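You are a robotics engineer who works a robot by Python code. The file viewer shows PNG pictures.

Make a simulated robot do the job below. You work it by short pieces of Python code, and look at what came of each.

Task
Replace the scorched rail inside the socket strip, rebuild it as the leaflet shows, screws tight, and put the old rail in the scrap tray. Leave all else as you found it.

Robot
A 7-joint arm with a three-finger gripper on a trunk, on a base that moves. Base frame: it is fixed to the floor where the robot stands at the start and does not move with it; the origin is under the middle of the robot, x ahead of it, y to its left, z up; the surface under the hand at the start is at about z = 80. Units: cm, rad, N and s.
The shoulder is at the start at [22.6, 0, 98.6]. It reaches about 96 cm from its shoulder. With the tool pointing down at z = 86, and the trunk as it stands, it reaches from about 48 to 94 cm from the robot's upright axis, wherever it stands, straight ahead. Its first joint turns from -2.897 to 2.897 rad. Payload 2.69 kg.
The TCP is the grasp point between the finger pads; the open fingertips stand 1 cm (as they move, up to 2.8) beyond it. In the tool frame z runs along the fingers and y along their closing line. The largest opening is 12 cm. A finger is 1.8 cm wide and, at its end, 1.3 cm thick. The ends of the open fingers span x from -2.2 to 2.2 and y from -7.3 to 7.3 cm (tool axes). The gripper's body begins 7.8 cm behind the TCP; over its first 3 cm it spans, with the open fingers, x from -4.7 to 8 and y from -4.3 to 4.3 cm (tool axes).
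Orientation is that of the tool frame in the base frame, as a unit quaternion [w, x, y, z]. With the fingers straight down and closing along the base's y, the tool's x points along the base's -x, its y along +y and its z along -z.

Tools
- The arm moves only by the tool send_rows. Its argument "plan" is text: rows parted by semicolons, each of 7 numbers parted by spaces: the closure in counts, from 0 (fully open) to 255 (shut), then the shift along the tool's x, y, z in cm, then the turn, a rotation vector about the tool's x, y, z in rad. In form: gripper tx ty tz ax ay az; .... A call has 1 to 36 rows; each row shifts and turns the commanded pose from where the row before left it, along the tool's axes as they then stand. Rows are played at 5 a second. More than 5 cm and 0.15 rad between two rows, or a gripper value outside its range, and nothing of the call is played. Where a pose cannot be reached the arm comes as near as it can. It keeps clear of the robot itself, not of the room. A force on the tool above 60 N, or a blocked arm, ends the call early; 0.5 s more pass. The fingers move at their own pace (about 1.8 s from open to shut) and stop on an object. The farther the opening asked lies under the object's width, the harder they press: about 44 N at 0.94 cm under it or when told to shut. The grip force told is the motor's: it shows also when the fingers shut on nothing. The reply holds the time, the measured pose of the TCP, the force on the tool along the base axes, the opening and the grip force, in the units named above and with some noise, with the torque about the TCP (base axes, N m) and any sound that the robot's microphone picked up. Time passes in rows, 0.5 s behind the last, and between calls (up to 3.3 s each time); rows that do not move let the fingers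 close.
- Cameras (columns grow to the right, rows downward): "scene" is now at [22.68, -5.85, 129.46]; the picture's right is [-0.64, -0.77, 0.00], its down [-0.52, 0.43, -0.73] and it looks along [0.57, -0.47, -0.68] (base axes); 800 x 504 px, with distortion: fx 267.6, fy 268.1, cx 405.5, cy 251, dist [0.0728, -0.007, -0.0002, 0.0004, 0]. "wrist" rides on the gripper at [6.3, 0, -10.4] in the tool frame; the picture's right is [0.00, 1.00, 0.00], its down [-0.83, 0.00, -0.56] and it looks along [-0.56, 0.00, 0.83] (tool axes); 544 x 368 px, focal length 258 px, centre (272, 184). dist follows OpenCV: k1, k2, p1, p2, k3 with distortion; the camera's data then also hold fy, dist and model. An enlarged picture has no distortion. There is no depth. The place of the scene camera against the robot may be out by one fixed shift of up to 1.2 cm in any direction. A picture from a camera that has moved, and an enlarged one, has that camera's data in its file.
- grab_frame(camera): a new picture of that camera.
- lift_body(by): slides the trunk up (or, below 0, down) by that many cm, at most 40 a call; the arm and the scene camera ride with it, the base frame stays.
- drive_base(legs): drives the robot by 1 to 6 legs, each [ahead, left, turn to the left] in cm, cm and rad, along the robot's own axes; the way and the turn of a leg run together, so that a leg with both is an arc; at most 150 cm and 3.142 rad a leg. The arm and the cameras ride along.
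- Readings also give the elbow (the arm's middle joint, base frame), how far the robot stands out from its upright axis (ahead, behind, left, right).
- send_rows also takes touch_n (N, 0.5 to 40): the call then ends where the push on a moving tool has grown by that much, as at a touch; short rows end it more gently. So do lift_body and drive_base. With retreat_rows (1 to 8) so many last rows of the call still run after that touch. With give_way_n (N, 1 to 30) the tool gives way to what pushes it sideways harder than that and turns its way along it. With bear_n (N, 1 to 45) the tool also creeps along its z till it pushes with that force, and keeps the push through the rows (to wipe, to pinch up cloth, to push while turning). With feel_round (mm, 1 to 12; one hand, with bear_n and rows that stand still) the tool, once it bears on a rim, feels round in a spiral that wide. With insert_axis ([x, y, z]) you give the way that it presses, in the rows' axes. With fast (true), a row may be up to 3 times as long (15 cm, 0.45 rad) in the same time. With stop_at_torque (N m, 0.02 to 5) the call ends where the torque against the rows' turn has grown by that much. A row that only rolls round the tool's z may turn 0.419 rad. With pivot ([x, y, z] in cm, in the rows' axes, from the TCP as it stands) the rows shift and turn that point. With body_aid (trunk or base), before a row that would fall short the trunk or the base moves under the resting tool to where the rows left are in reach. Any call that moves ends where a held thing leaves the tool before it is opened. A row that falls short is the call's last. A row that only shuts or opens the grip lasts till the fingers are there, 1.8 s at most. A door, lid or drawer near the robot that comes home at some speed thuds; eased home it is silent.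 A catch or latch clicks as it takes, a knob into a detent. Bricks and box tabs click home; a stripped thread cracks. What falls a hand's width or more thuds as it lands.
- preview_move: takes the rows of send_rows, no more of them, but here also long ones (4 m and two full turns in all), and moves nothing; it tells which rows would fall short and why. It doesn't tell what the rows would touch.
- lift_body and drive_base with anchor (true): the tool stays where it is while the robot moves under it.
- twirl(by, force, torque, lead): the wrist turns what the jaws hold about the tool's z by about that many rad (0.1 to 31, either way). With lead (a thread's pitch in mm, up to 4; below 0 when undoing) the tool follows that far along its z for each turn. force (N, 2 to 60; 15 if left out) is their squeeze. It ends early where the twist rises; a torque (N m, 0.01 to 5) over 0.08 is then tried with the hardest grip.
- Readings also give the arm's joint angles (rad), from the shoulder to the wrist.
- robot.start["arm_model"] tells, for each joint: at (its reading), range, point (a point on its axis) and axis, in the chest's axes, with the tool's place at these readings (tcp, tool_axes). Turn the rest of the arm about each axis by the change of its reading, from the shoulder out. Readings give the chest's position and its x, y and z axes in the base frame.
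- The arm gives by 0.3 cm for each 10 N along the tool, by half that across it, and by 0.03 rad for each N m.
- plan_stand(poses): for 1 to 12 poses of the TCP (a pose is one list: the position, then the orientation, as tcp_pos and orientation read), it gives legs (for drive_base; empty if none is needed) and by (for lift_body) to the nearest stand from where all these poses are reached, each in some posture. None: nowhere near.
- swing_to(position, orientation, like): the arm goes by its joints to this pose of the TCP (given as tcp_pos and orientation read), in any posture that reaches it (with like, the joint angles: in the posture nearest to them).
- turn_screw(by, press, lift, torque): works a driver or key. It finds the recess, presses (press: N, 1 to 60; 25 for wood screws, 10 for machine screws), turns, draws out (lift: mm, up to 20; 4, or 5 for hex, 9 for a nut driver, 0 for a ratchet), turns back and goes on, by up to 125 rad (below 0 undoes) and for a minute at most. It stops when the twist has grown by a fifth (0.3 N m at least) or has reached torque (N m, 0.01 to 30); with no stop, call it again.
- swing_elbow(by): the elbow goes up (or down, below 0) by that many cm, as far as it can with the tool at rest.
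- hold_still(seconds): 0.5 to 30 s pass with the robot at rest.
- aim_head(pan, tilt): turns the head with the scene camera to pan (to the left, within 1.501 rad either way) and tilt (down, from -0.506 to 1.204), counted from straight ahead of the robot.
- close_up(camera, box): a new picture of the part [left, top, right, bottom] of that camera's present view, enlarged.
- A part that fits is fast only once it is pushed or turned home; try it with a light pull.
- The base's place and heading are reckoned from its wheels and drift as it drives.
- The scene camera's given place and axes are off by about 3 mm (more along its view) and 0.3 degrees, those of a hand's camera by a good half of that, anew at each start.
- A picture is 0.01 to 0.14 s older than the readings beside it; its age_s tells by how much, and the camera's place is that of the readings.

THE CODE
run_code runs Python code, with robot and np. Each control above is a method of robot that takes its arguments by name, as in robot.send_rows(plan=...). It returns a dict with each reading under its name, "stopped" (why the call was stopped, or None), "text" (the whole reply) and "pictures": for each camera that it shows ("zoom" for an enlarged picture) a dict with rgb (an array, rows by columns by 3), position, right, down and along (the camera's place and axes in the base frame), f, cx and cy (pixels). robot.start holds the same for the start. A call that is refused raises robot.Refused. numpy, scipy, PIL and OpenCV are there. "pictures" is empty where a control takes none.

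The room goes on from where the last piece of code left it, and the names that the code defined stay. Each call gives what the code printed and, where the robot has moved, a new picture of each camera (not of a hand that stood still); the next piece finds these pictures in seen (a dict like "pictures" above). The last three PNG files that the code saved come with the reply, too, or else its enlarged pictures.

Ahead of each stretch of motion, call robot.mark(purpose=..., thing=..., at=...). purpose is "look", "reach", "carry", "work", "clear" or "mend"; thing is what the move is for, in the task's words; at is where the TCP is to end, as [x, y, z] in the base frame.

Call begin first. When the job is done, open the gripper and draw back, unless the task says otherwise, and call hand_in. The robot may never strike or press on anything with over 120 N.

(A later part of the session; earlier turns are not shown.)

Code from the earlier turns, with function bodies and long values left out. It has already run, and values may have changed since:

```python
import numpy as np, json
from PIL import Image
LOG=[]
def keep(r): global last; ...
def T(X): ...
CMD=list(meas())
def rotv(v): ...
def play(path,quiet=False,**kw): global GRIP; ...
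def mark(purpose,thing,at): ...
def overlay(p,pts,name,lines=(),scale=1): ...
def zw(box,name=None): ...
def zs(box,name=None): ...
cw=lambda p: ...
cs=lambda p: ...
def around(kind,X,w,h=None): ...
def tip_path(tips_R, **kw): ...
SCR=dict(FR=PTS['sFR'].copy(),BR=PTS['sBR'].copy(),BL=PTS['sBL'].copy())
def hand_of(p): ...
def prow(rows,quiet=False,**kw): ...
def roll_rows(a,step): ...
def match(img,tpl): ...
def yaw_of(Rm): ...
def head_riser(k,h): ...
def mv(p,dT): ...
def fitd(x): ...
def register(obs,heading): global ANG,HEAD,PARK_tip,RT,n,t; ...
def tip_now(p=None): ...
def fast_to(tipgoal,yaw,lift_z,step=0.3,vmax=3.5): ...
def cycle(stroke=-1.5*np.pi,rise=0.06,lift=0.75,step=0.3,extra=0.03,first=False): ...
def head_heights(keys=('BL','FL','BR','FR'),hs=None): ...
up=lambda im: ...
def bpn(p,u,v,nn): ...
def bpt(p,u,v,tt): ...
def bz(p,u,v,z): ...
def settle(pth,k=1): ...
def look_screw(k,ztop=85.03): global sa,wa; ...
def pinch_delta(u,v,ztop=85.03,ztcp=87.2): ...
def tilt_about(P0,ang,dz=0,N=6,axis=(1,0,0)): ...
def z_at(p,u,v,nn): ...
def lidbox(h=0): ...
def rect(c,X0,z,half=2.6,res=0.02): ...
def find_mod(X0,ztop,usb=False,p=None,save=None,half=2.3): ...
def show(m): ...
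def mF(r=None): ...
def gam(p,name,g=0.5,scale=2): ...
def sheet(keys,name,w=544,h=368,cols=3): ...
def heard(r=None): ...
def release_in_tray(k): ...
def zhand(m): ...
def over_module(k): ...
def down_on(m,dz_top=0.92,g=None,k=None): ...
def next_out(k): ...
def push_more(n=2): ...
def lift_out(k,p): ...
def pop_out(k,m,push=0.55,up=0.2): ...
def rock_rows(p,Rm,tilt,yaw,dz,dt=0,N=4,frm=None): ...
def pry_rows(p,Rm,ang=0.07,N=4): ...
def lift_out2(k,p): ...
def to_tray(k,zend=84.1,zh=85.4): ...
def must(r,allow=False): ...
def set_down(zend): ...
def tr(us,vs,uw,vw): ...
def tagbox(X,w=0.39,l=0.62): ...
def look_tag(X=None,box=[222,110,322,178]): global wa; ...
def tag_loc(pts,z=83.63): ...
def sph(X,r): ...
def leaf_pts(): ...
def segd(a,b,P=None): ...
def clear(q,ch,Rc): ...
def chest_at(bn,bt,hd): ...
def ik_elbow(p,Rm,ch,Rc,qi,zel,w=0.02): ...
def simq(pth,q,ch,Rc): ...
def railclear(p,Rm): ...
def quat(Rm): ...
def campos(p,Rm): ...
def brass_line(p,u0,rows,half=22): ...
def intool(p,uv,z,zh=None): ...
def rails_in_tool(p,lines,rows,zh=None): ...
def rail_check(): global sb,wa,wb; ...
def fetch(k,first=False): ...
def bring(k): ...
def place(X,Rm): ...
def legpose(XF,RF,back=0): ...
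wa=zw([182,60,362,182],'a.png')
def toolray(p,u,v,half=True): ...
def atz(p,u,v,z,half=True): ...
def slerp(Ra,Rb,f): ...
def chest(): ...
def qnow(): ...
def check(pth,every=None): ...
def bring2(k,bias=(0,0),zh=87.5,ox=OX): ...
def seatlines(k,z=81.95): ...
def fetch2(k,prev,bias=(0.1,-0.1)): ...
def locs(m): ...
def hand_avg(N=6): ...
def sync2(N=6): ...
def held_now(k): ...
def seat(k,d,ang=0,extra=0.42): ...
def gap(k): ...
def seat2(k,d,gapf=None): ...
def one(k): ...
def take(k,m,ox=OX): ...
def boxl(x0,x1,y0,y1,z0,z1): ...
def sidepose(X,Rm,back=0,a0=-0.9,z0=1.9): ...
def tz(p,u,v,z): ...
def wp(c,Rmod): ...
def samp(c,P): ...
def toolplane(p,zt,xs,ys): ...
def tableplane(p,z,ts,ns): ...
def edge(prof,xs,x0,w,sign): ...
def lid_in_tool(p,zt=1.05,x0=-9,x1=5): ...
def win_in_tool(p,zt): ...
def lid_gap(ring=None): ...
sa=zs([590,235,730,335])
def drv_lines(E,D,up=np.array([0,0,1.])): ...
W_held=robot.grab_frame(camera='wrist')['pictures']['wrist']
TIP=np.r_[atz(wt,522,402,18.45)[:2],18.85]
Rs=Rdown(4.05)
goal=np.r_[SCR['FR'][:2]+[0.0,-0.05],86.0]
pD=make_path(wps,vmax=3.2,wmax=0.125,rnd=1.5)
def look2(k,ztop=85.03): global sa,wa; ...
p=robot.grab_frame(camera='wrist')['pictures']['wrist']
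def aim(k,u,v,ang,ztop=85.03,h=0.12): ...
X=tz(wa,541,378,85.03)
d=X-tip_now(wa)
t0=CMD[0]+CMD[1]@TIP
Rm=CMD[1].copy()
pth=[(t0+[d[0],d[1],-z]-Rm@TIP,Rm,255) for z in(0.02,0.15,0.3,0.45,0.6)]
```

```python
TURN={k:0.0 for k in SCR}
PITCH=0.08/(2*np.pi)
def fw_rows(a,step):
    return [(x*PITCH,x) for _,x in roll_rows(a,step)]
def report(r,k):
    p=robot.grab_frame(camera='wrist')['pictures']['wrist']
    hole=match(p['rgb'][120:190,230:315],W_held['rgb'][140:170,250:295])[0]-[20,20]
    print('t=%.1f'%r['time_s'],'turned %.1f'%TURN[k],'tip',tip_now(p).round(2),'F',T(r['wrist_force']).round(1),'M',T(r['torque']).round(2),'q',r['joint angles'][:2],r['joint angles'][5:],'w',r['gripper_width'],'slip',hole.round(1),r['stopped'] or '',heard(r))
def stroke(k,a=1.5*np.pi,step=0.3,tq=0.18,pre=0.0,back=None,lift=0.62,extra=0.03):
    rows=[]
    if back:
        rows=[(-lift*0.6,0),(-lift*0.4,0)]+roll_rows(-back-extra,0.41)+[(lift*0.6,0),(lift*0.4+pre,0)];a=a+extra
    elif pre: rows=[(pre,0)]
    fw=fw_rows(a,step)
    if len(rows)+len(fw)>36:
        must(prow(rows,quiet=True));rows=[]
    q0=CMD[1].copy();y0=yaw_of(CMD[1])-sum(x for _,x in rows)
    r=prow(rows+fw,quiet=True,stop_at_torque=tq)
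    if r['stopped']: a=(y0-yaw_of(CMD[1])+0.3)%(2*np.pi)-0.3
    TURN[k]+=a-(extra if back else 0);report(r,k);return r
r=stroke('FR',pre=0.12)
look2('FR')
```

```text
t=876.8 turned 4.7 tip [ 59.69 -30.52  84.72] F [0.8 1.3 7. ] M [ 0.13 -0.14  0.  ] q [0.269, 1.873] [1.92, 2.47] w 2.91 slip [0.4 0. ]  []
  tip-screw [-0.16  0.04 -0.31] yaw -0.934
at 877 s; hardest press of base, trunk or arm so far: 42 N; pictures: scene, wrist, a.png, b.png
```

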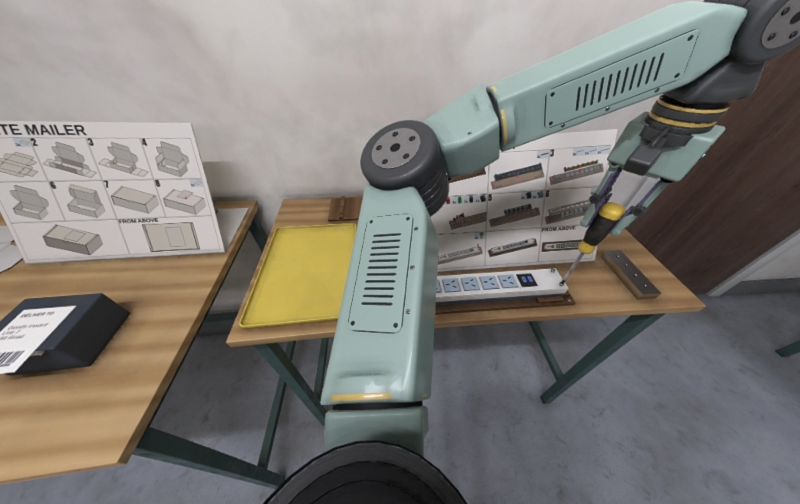

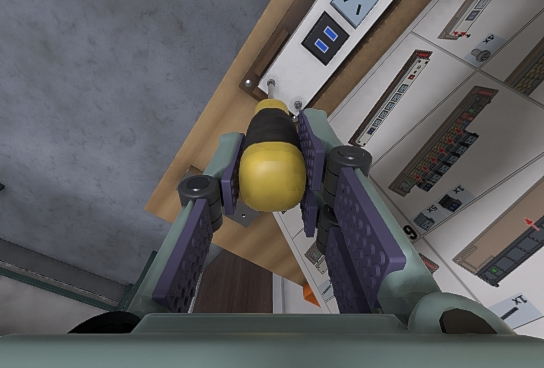

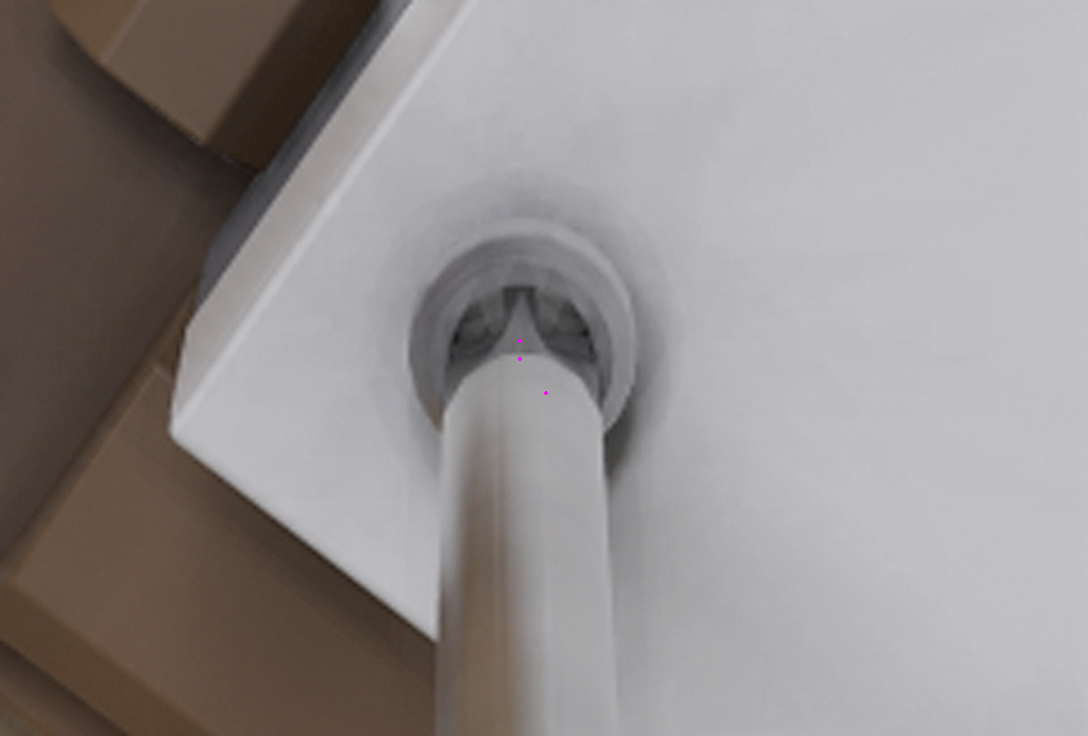

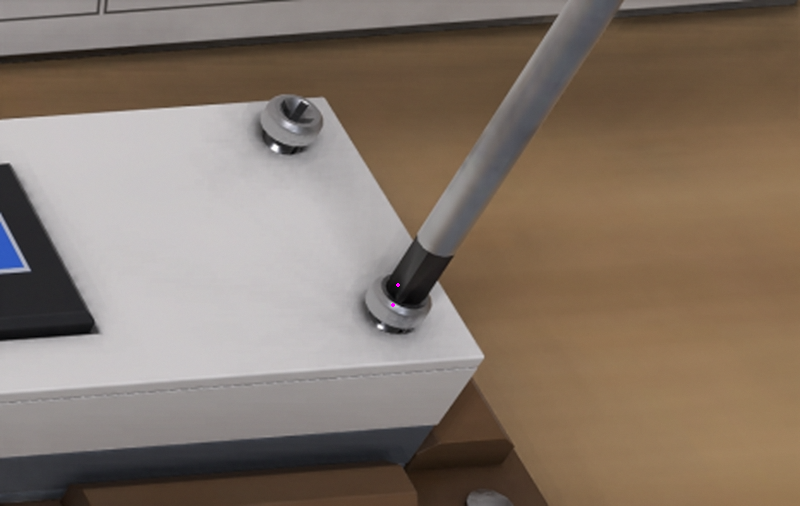

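```python
for i in range(3):
    r=stroke('FR',back=1.5*np.pi,lift=0.75)
    if r['stopped']:break
look2('FR',84.8);head_heights(('BR','FR'))
```

```text
t=883.9 turned 9.4 tip [ 59.75 -30.41  84.69] F [-0.5  1.1  3.7] M [0.17 0.01 0.03] q [0.253, 1.92] [1.873, 2.489] w 2.91 slip [ 0.4 -0.1]  []
t=891.2 turned 14.1 tip [ 59.66 -30.53  84.62] F [1.4 1.2 5.3] M [ 0.24 -0.04 -0.01] q [0.264, 1.88] [1.908, 2.473] w 2.91 slip [ 0.3 -0. ]  []
t=898.6 turned 18.8 tip [ 59.59 -30.62  84.54] F [0.1 0.4 3. ] M [0.1  0.06 0.01] q [0.262, 1.89] [1.897, 2.487] w 2.91 slip [ 0.3 -0.1]  []
  tip-screw [-0.25 -0.06 -0.26] yaw -0.947
at 899 s; hardest press of base, trunk or arm so far: 42 N; pictures: scene, wrist, a.png, b.png, c.png
```

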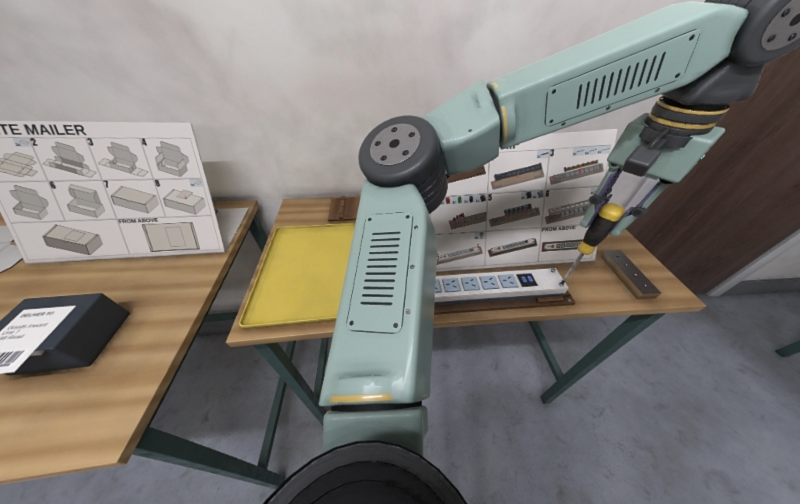

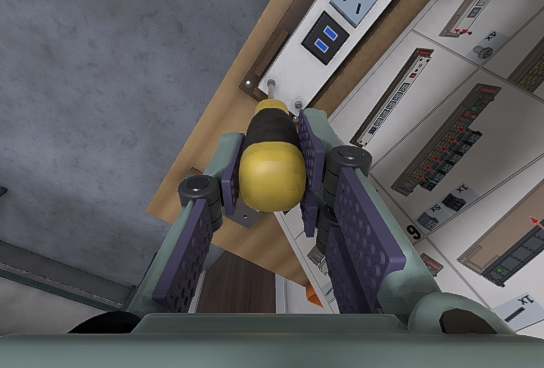

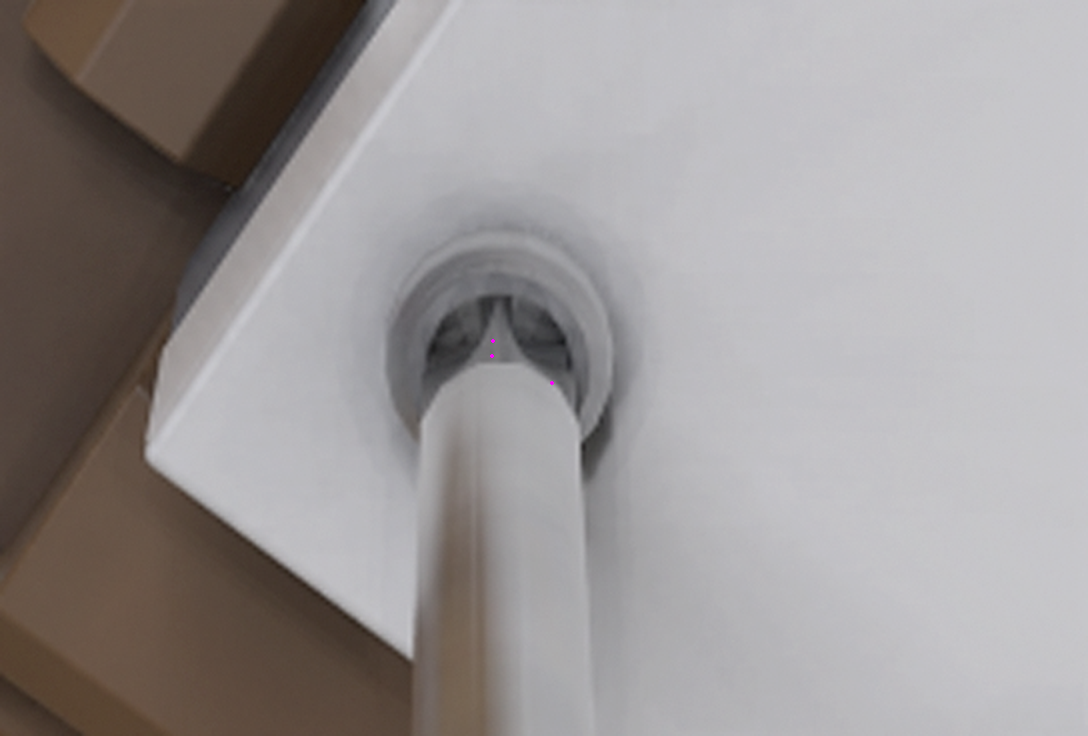

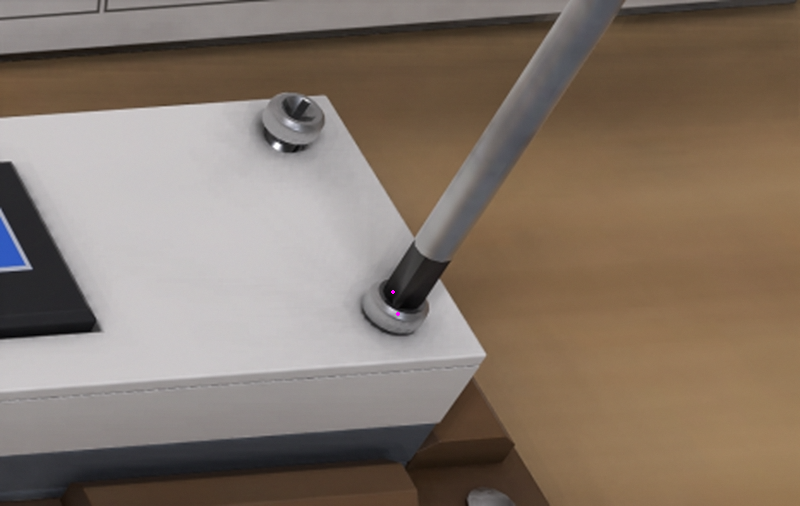

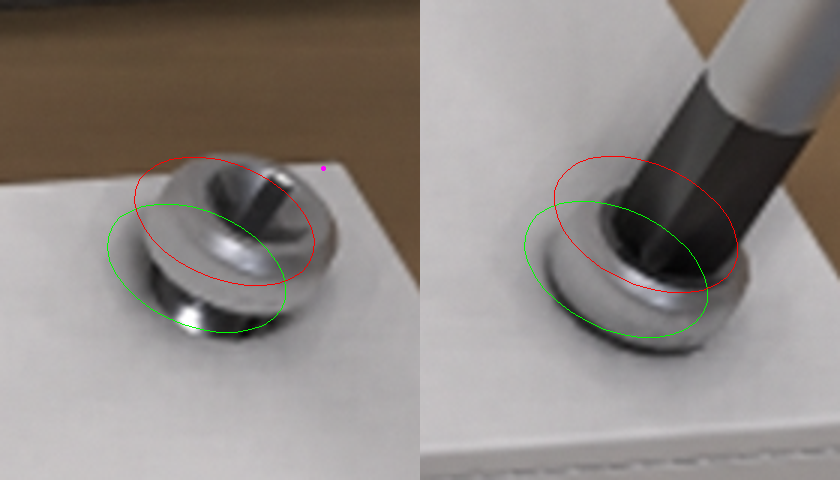

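```python
r=stroke('FR',back=1.5*np.pi,lift=0.75,pre=0.14,tq=0.13)
if not r['stopped']: r=stroke('FR',back=1.5*np.pi,lift=0.8,pre=0.03,step=0.2,tq=0.12)
look2('FR',84.7);head_heights(('BR','FR'))
```

```text
t=905.7 turned 23.6 tip [ 59.64 -30.49  84.45] F [0.3 1.  6.2] M [ 0.21 -0.09  0.06] q [0.257, 1.902] [1.883, 2.489] w 2.91 slip [ 0.3 -0. ]  []
t=915.1 turned 28.3 tip [ 59.71 -30.44  84.42] F [-0.3 -0.5  3.7] M [ 0.16  0.   -0.02] q [0.26, 1.885] [1.897, 2.478] w 2.91 slip [ 0.3 -0. ]  []
  tip-screw [-0.13  0.12 -0.28] yaw -0.941
at 915 s; hardest press of base, trunk or arm so far: 42 N; pictures: scene, wrist, a.png, b.png, c.png
```

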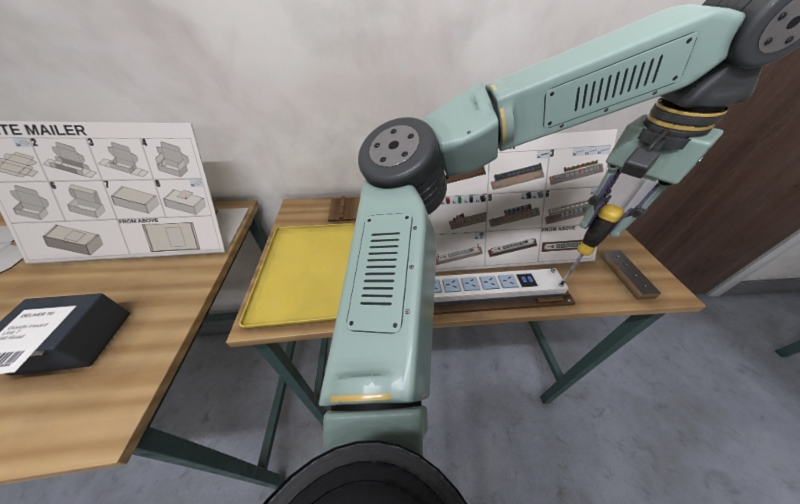

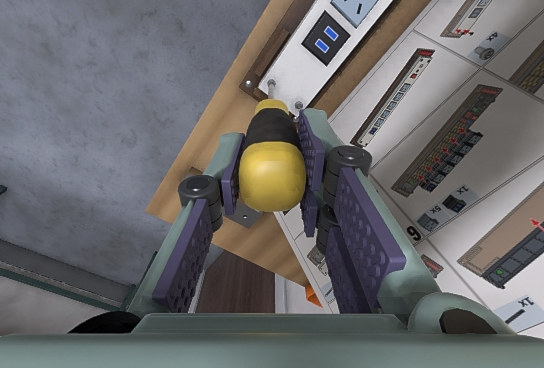

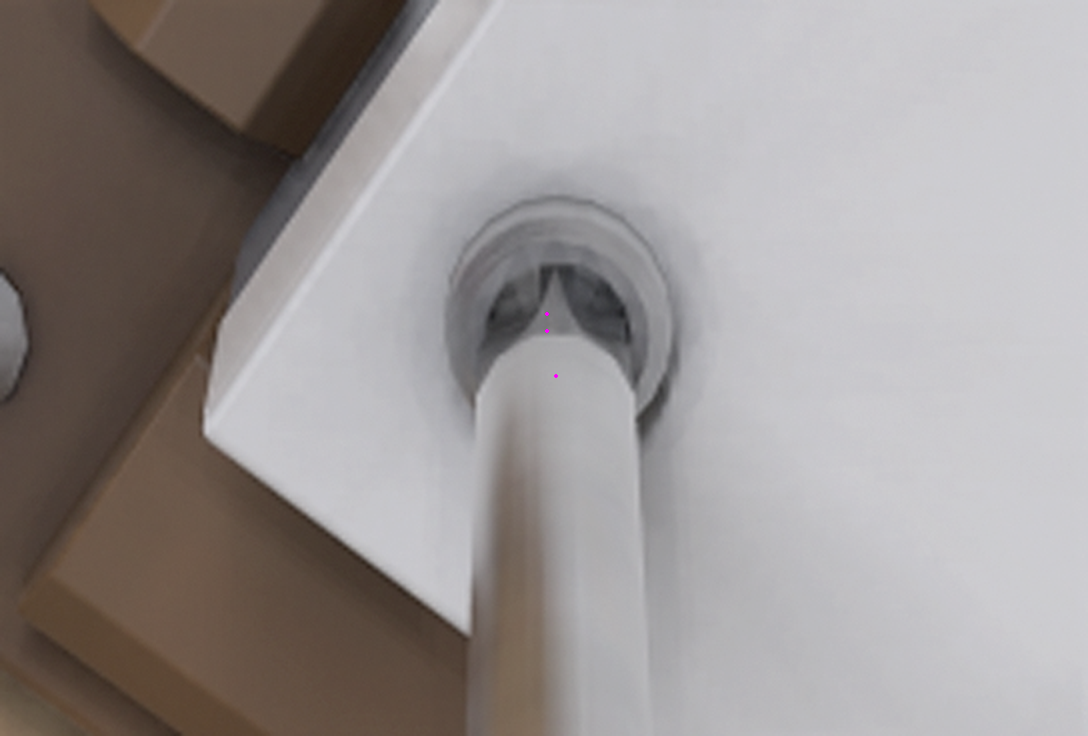

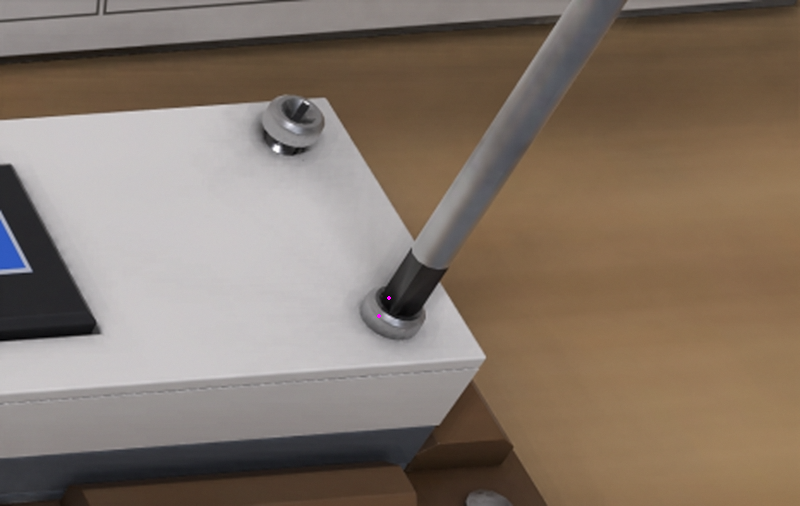

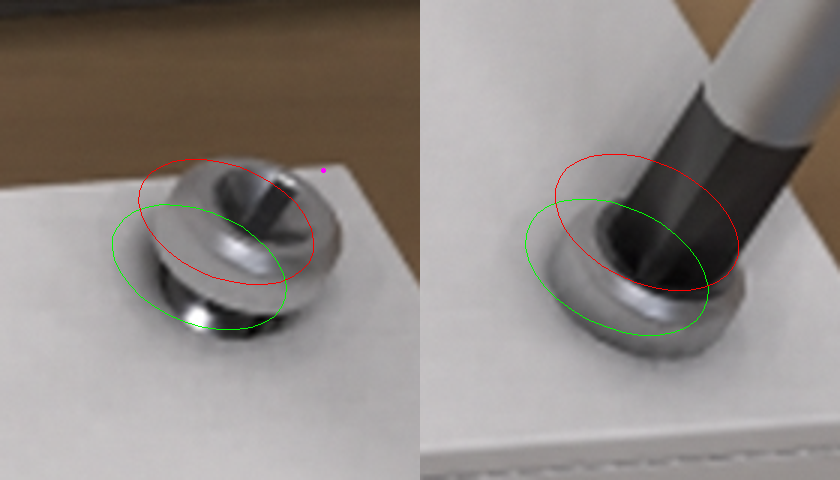

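```python
r=stroke('FR',back=1.5*np.pi,lift=0.75,pre=0.18,step=0.14,tq=0.12)
print(r['text'][:900])
look2('FR',84.64)
```

```text
t=927.0 turned 32.2 tip [ 59.64 -30.64  84.61] F [-0.3 -0.  -0.2] M [ 0.02 -0.07 -0.04] q [0.267, 1.89] [1.899, 1.721] w 2.91 slip [ 2.6 -0.1] stopped in row 30: the torque grew by the amount asked; the commanded pose is now the measured one []
time_s: 927.0
tcp_pos: [43.72, -51.24, 103.36]
orientation: [-0.003, 0.281, 0.96, 0.005]
wrist_force: [-0.3, 0.1, -0.2]
torque: [-0.01, -0.07, -0.04]
gripper_width: 2.91
grip_force: 43.7
joint angles: [0.267, 1.89, 1.276, 1.443, 1.267, 1.899, 1.721]
elbow: [54.21, -19.01, 114.84]
joints allow a turn about the tool's z of: [1.222, -4.712]
trunk travel left (down, up): [-60.0, 1.3]
robot x, y, heading: [3.09, 2.53, -0.178]
stands out: [61.1, 30.6, 30.6, 50.7]
chest position: [15.5, 0.31, 102.26]
chest axes: [[0.9836, -0.1802, 0.0002], [0.1802, 0.9836, 0.0001], [-0.0002, -0.0001, 1.0]]
head pan, tilt: [-0.3, 0.801]
hardest press of base, trunk or arm so far: 42 N
stopped in row 30: the torque grew by the amount asked; the commanded pose is now the measured one
  tip-screw [-0.21 -0.08 -0.03] yaw -0.179
at 927 s; hardest press of base, trunk or arm so far: 42 N; pictures: scene, wrist, a.png, b.png
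```

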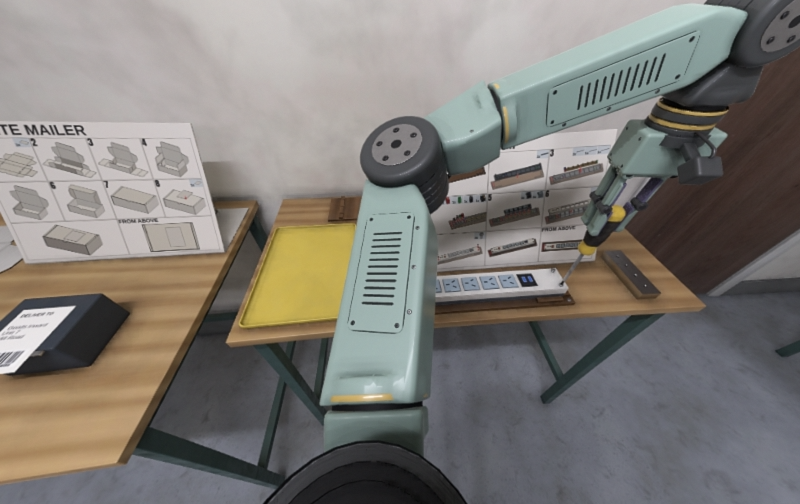

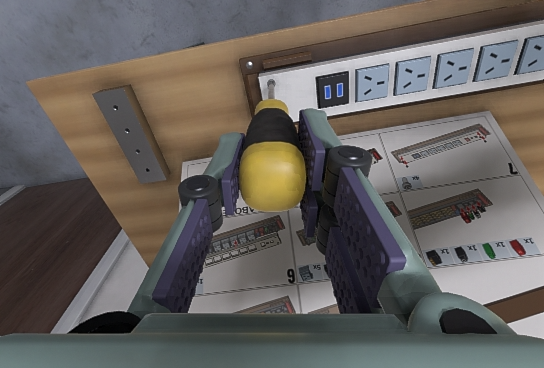

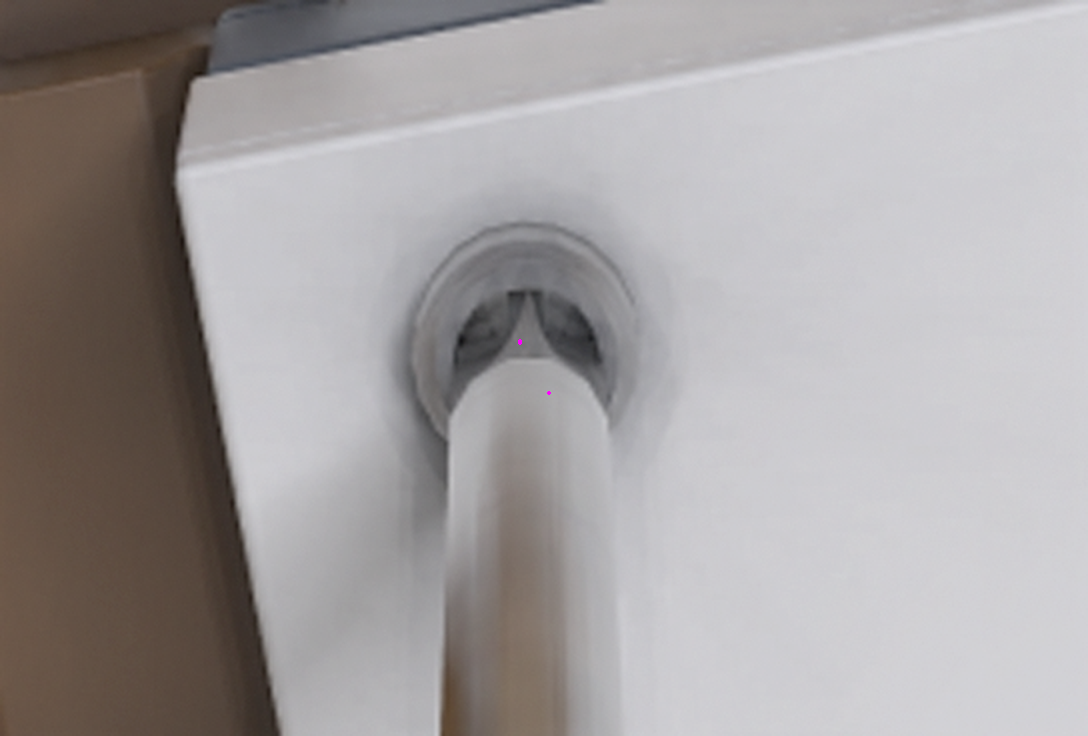

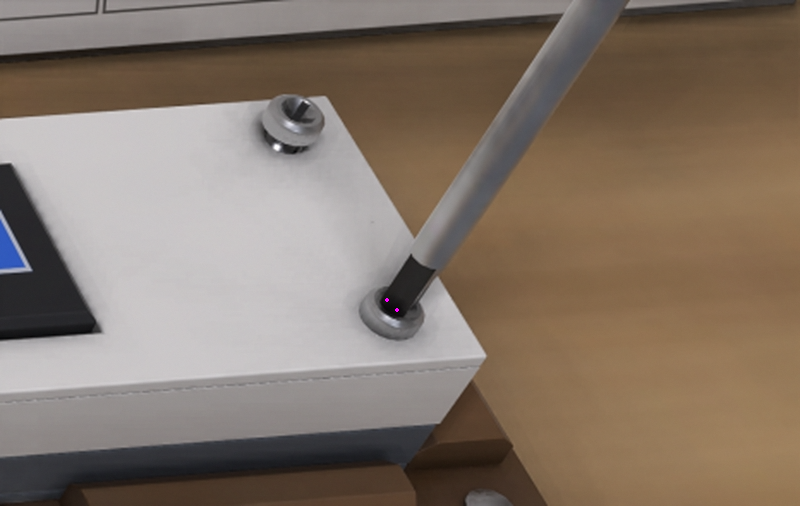

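```python
r=prow([(0.17,0),(0.17,0)],quiet=True);report(r,'FR')
for i in range(8):
    r=prow([(0,0.05)],quiet=True);TURN['FR']+=0.05;report(r,'FR')
    if T(r['torque'])[2]>0.3 or r['stopped']:break
wz=zw([222,95,322,220],'a.png')
```

```text
t=927.6 turned 32.2 tip [ 59.8  -30.78  84.37] F [-0.   0.1  6.6] M [ 0.02 -0.07  0.  ] q [0.265, 1.888] [1.895, 1.721] w 2.91 slip [ 2.5 -0.1]  []
t=928.4 turned 32.3 tip [ 59.62 -30.71  84.34] F [-0.4 -0.1  6.5] M [0.05 0.04 0.11] q [0.267, 1.885] [1.899, 1.772] w 2.91 slip [ 2.4 -0.1]  []
t=928.9 turned 32.3 tip [ 59.67 -30.57  84.39] F [-0.2  0.7  7.4] M [ 0.1  -0.06  0.16] q [0.26, 1.899] [1.881, 1.824] w 2.91 slip [ 2.3 -0.1]  []
t=929.4 turned 32.4 tip [ 59.5  -30.57  84.4 ] F [-0.4  0.3  6.6] M [ 0.07 -0.05  0.14] q [0.262, 1.897] [1.885, 1.869] w 2.91 slip [ 2.  -0.1]  []
t=930.1 turned 32.4 tip [ 59.67 -30.56  84.38] F [-0.2  0.7  7. ] M [ 0.04 -0.04  0.1 ] q [0.264, 1.892] [1.89, 1.92] w 2.91 slip [ 1.7 -0. ]  []
t=930.7 turned 32.5 tip [ 59.55 -30.53  84.46] F [-0.   0.5  6.6] M [ 0.12 -0.05  0.12] q [0.267, 1.89] [1.895, 1.967] w 2.91 slip [ 1.4 -0. ]  []
t=931.3 turned 32.5 tip [ 59.64 -30.53  84.36] F [ 0.4 -0.3  5.1] M [ 0.05 -0.03  0.11] q [0.269, 1.888] [1.899, 2.014] w 2.91 slip [ 1.3 -0. ]  []
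t=932.0 turned 32.6 tip [ 59.72 -30.68  84.44] F [-0.6  0.6  4.8] M [-0.04  0.    0.14] q [0.267, 1.883] [1.901, 2.065] w 2.91 slip [ 1. -0.]  []
t=932.6 turned 32.6 tip [ 59.49 -30.74  84.43] F [ 0.1 -0.1  5.7] M [ 0.06 -0.1   0.15] q [0.258, 1.904] [1.88, 2.119] w 2.91 slip [ 0.9 -0. ]  []
at 933 s; hardest press of base, trunk or arm so far: 42 N; pictures: scene, wrist, a.png
```

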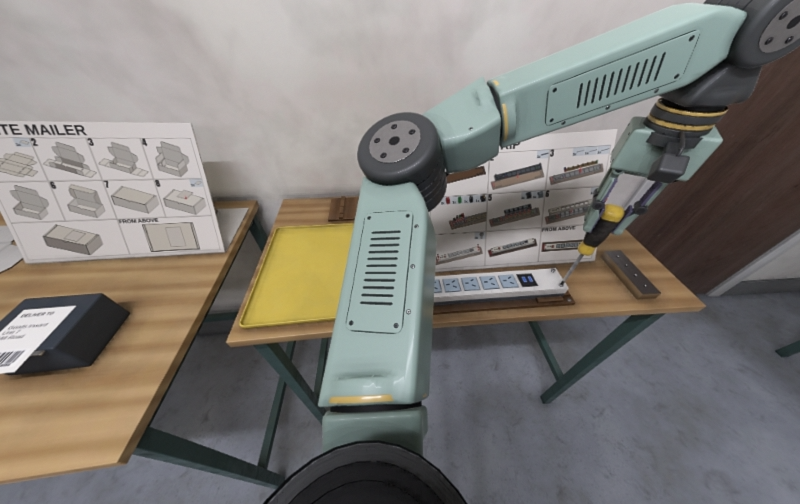

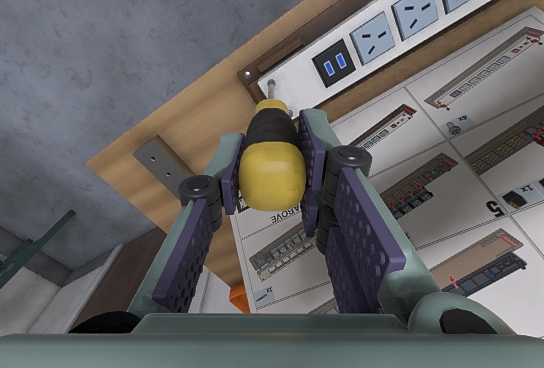

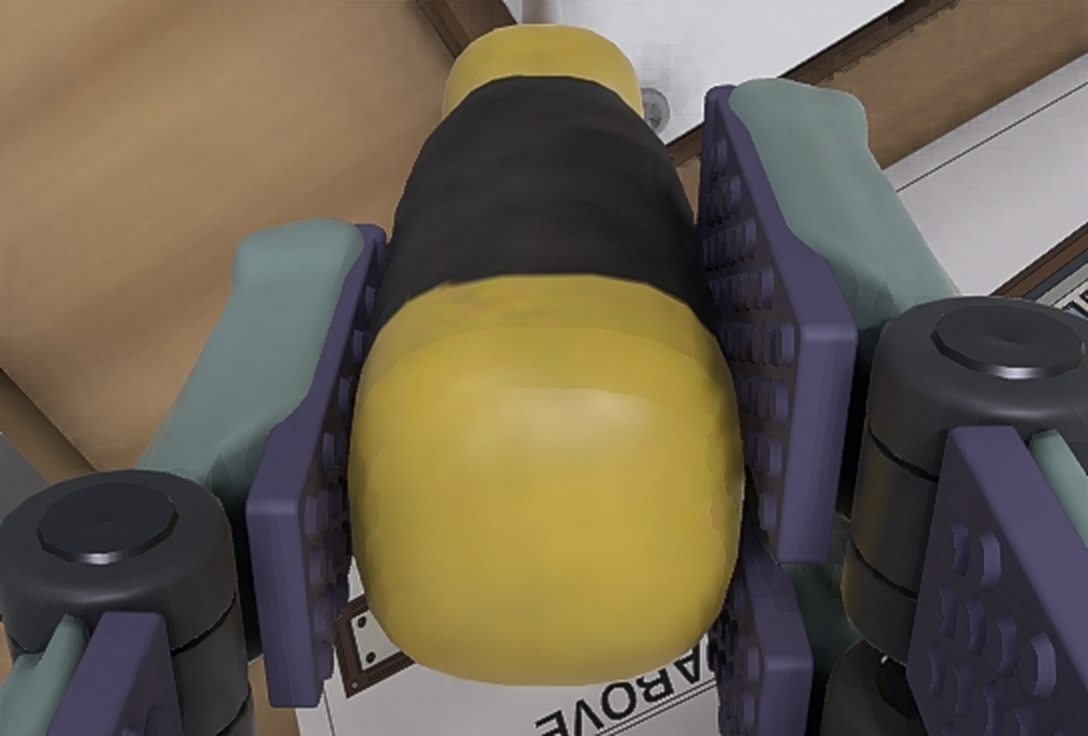

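```python
look2('FR',84.64);head_heights(('BR','FR'))
print([ (round(LOG[i]['time_s']),LOG[i]['torque'][2]) for i in range(len(LOG)-22,len(LOG))])
print(np.std([LOG[i]['torque'][2] for i in range(230,290)]))
```

```text
tip-screw [-0.35 -0.18 -0.21] yaw -0.573
[(866, 0.0), (870, 0.0), (872, 0.01), (873, 0.0), (877, 0.0), (884, 0.03), (891, -0.01), (899, 0.01), (906, 0.06), (910, 0.0), (915, -0.02), (919, 0.0), (927, -0.04), (928, 0.0), (928, 0.11), (929, 0.16), (929, 0.14), (930, 0.1), (931, 0.12), (931, 0.11), (932, 0.14), (933, 0.15)]
0.01765093639316497
at 933 s; hardest press of base, trunk or arm so far: 42 N; pictures: a.png, b.png, c.png
```

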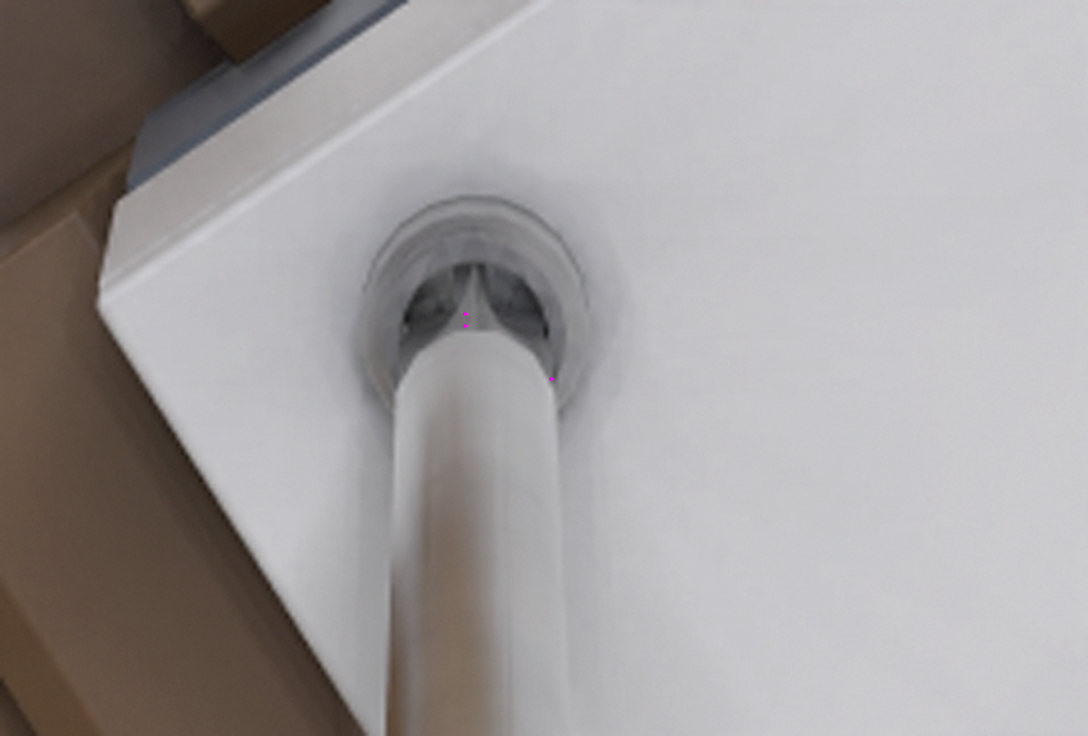

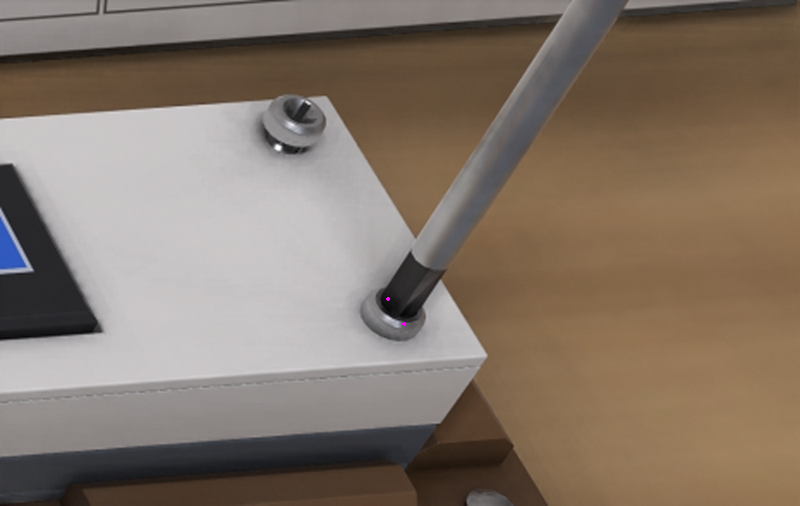

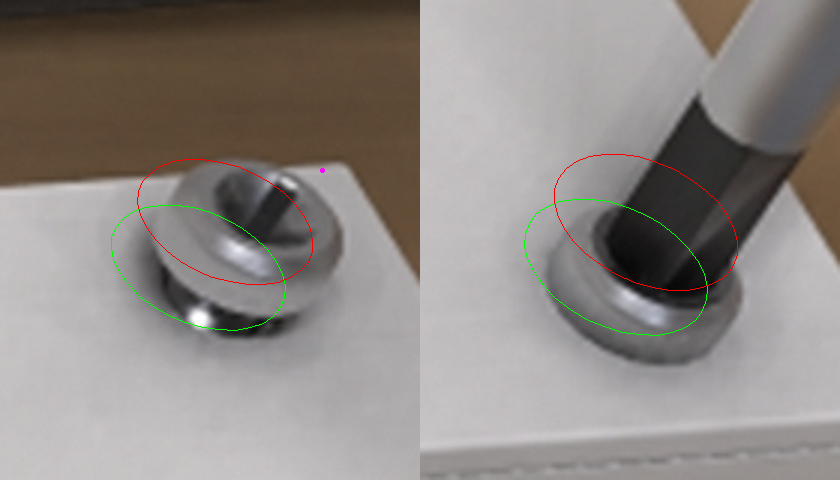

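```python
for i in range(4):
    r=prow([(0.03 if i<2 else 0,0.09),(0,0.09)],quiet=True);TURN['FR']+=0.18;report(r,'FR')
    if T(r['torque'])[2]>0.3 or r['stopped'] or heard(r):break
```

```text
t=933.5 turned 32.8 tip [ 59.58 -30.47  84.44] F [0.9 0.7 7.1] M [-0.02 -0.15  0.15] q [0.264, 1.89] [1.895, 2.304] w 2.91 slip [0.3 0. ]  []
t=934.3 turned 33.0 tip [ 59.56 -30.59  84.45] F [ 0.1 -0.3  7.2] M [ 0.05 -0.08  0.16] q [0.265, 1.878] [1.904, 2.47] w 2.91 slip [0.3 0. ]  []
t=935.1 turned 33.2 tip [ 59.66 -30.51  84.37] F [-0.4  1.3  9. ] M [ 0.05 -0.02  0.2 ] q [0.267, 1.866] [1.916, 2.646] w 2.91 slip [0.5 0. ]  []
t=935.8 turned 33.3 tip [ 59.61 -30.55  84.43] F [0.1 0.7 9.1] M [ 0.07 -0.09  0.22] q [0.257, 1.899] [1.885, 2.836] w 2.91 slip [0.3 0. ]  []
at 936 s; hardest press of base, trunk or arm so far: 42 N; pictures: scene, wrist
```

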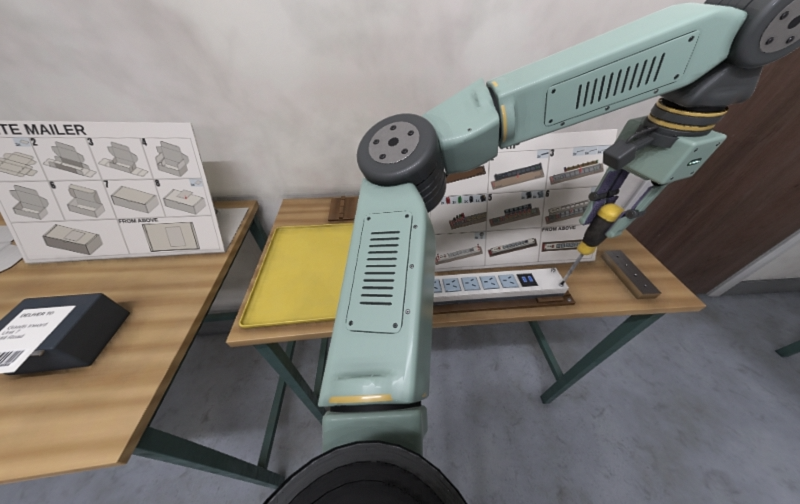

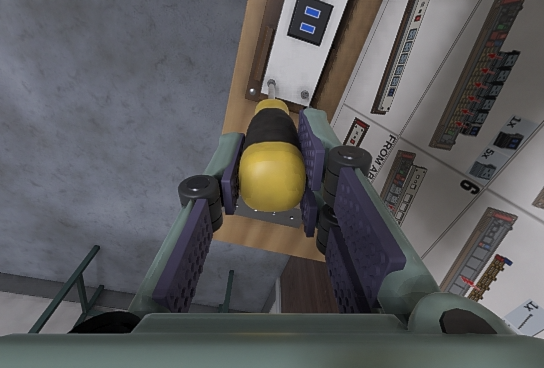

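```python
def ret(back,lift=0.8,pre=0.0,unw=0.05):
    rows=[(-lift*0.45,-unw),(-lift*0.55,0)]+roll_rows(-back-0.01,0.41)+[(lift*0.6,0),(lift*0.4+pre,0)]
    return must(prow(rows,quiet=True))
r=ret(np.pi,0.85,0.03);report(r,'FR')
r=stroke('FR',a=2.0,step=0.14,tq=0.34)
look2('FR',84.64)
```

```text
t=938.8 turned 33.3 tip [ 59.74 -30.66  84.36] F [-0.4 -0.9 10.5] M [-0.03 -0.05 -0.02] q [0.237, 2.021] [1.768, -0.3] w 2.91 slip [ 0.1 -0.1]  []
t=942.6 turned 34.2 tip [ 59.74 -30.65  84.32] F [-0.   0.6  0.6] M [0.04 0.08 0.02] q [0.25, 1.943] [1.841, 0.55] w 2.91 slip [-0.  -0.1] stopped in row 8: the torque grew by the amount asked; the commanded pose is now the measured one []
  tip-screw [-0.1  -0.09 -0.32] yaw 1.013
at 943 s; hardest press of base, trunk or arm so far: 42 N; pictures: scene, wrist, a.png, b.png
```

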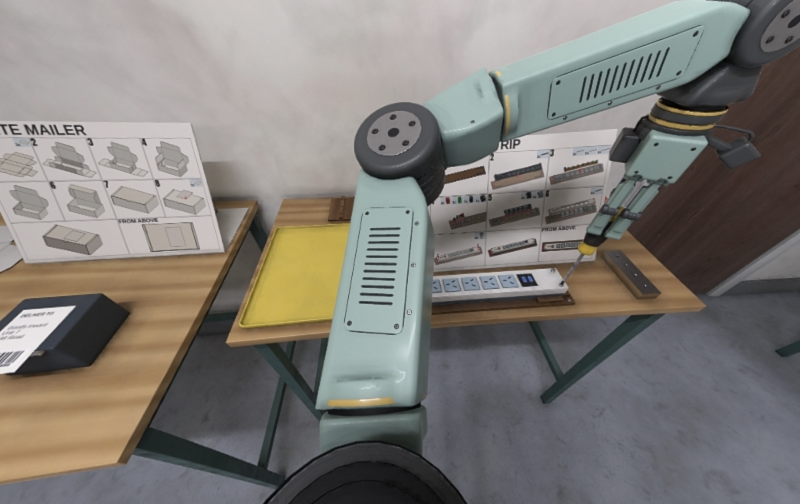

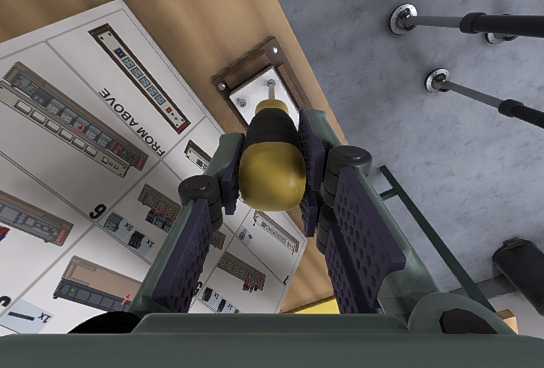

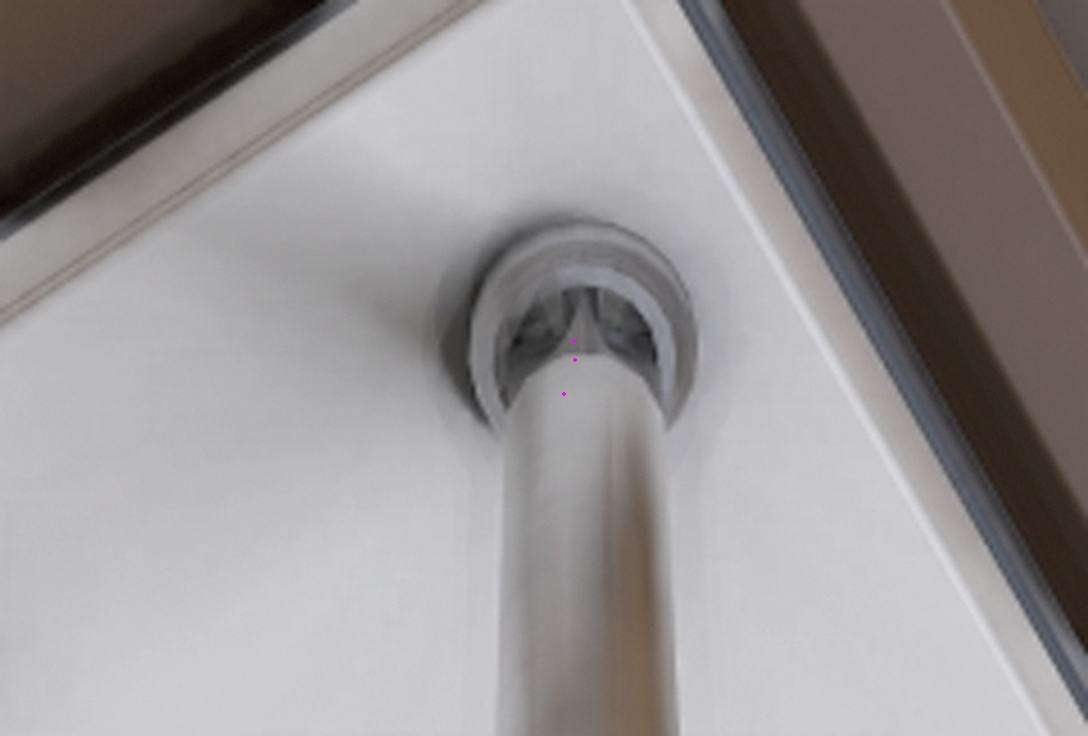

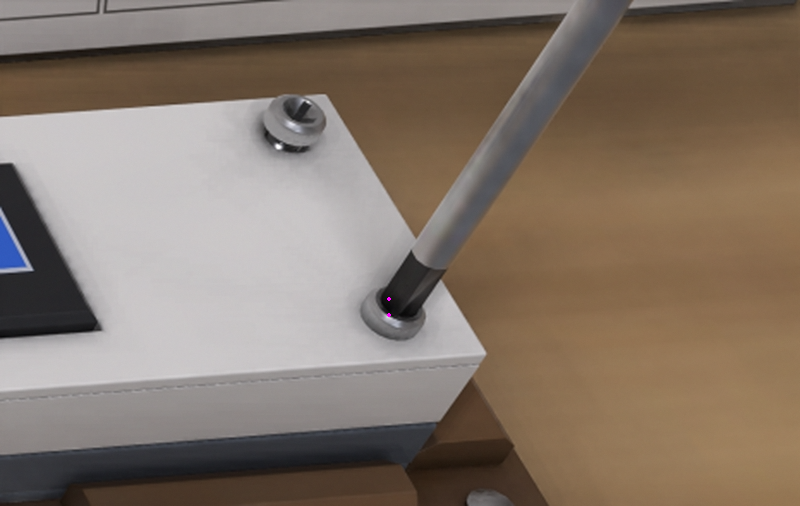

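```python
r=prow([(0.18,0),(0.18,0.05)],quiet=True);report(r,'FR')
for i in range(6):
    r=prow([(0,0.035)],quiet=True);TURN['FR']+=0.035;report(r,'FR')
    if T(r['torque'])[2]>0.39 or r['stopped'] or heard(r):break
```

```text
t=943.3 turned 34.2 tip [ 59.81 -30.64  84.36] F [-0.3  0.7  8.3] M [ 0.03 -0.04  0.31] q [0.25, 1.939] [1.841, 0.583] w 2.91 slip [-0.1 -0.1]  []
t=943.8 turned 34.3 tip [ 59.71 -30.75  84.35] F [-0.   0.9 10.8] M [0.08 0.06 0.39] q [0.248, 1.937] [1.843, 0.613] w 2.91 slip [-0.2 -0.1]  []
t=944.2 turned 34.3 tip [ 59.74 -30.66  84.35] F [-0.5 -0.5 11. ] M [0.1  0.12 0.41] q [0.251, 1.93] [1.85, 0.658] w 2.91 slip [-0.1 -0. ]  []
at 944 s; hardest press of base, trunk or arm so far: 42 N; pictures: scene, wrist
```

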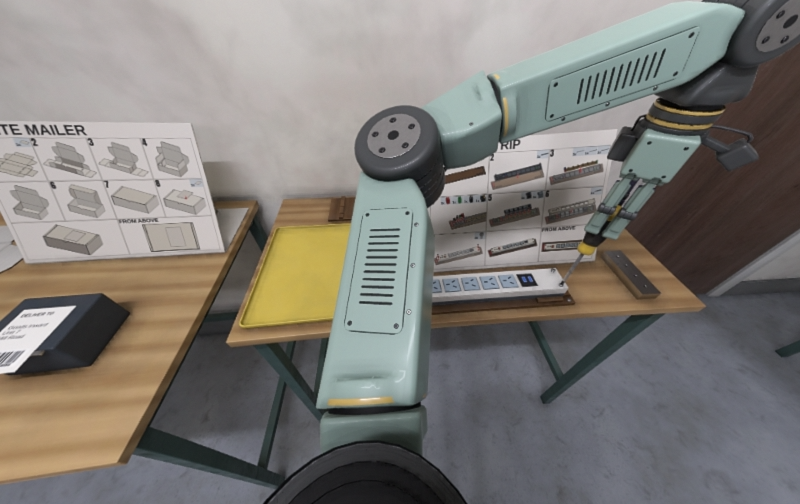

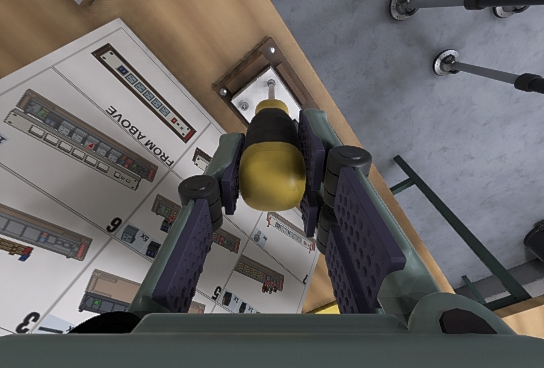

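```python
def view_screw(k,ztop=85.03,name='a.png'):
    global wa
    wa=zw(around('w',np.r_[SCR[k][:2],ztop],40));im,f=rect(cw(wa),SCR[k],ztop,0.8,0.002)
    im=(255*(im/255.)**0.8).astype(np.uint8);Image.fromarray(im).save(name);return f
f=view_screw('BR');print(tip_now(wa),yaw_of(hand_of(wa)[1]),CMD[0]+CMD[1]@TIP,yaw_of(CMD[1]))
```

```text
[ 59.74  -30.655  84.354] 0.904110750936068 [ 59.739 -30.645  83.961] 0.892844399321513
at 944 s; hardest press of base, trunk or arm so far: 42 N; pictures: a.png
```

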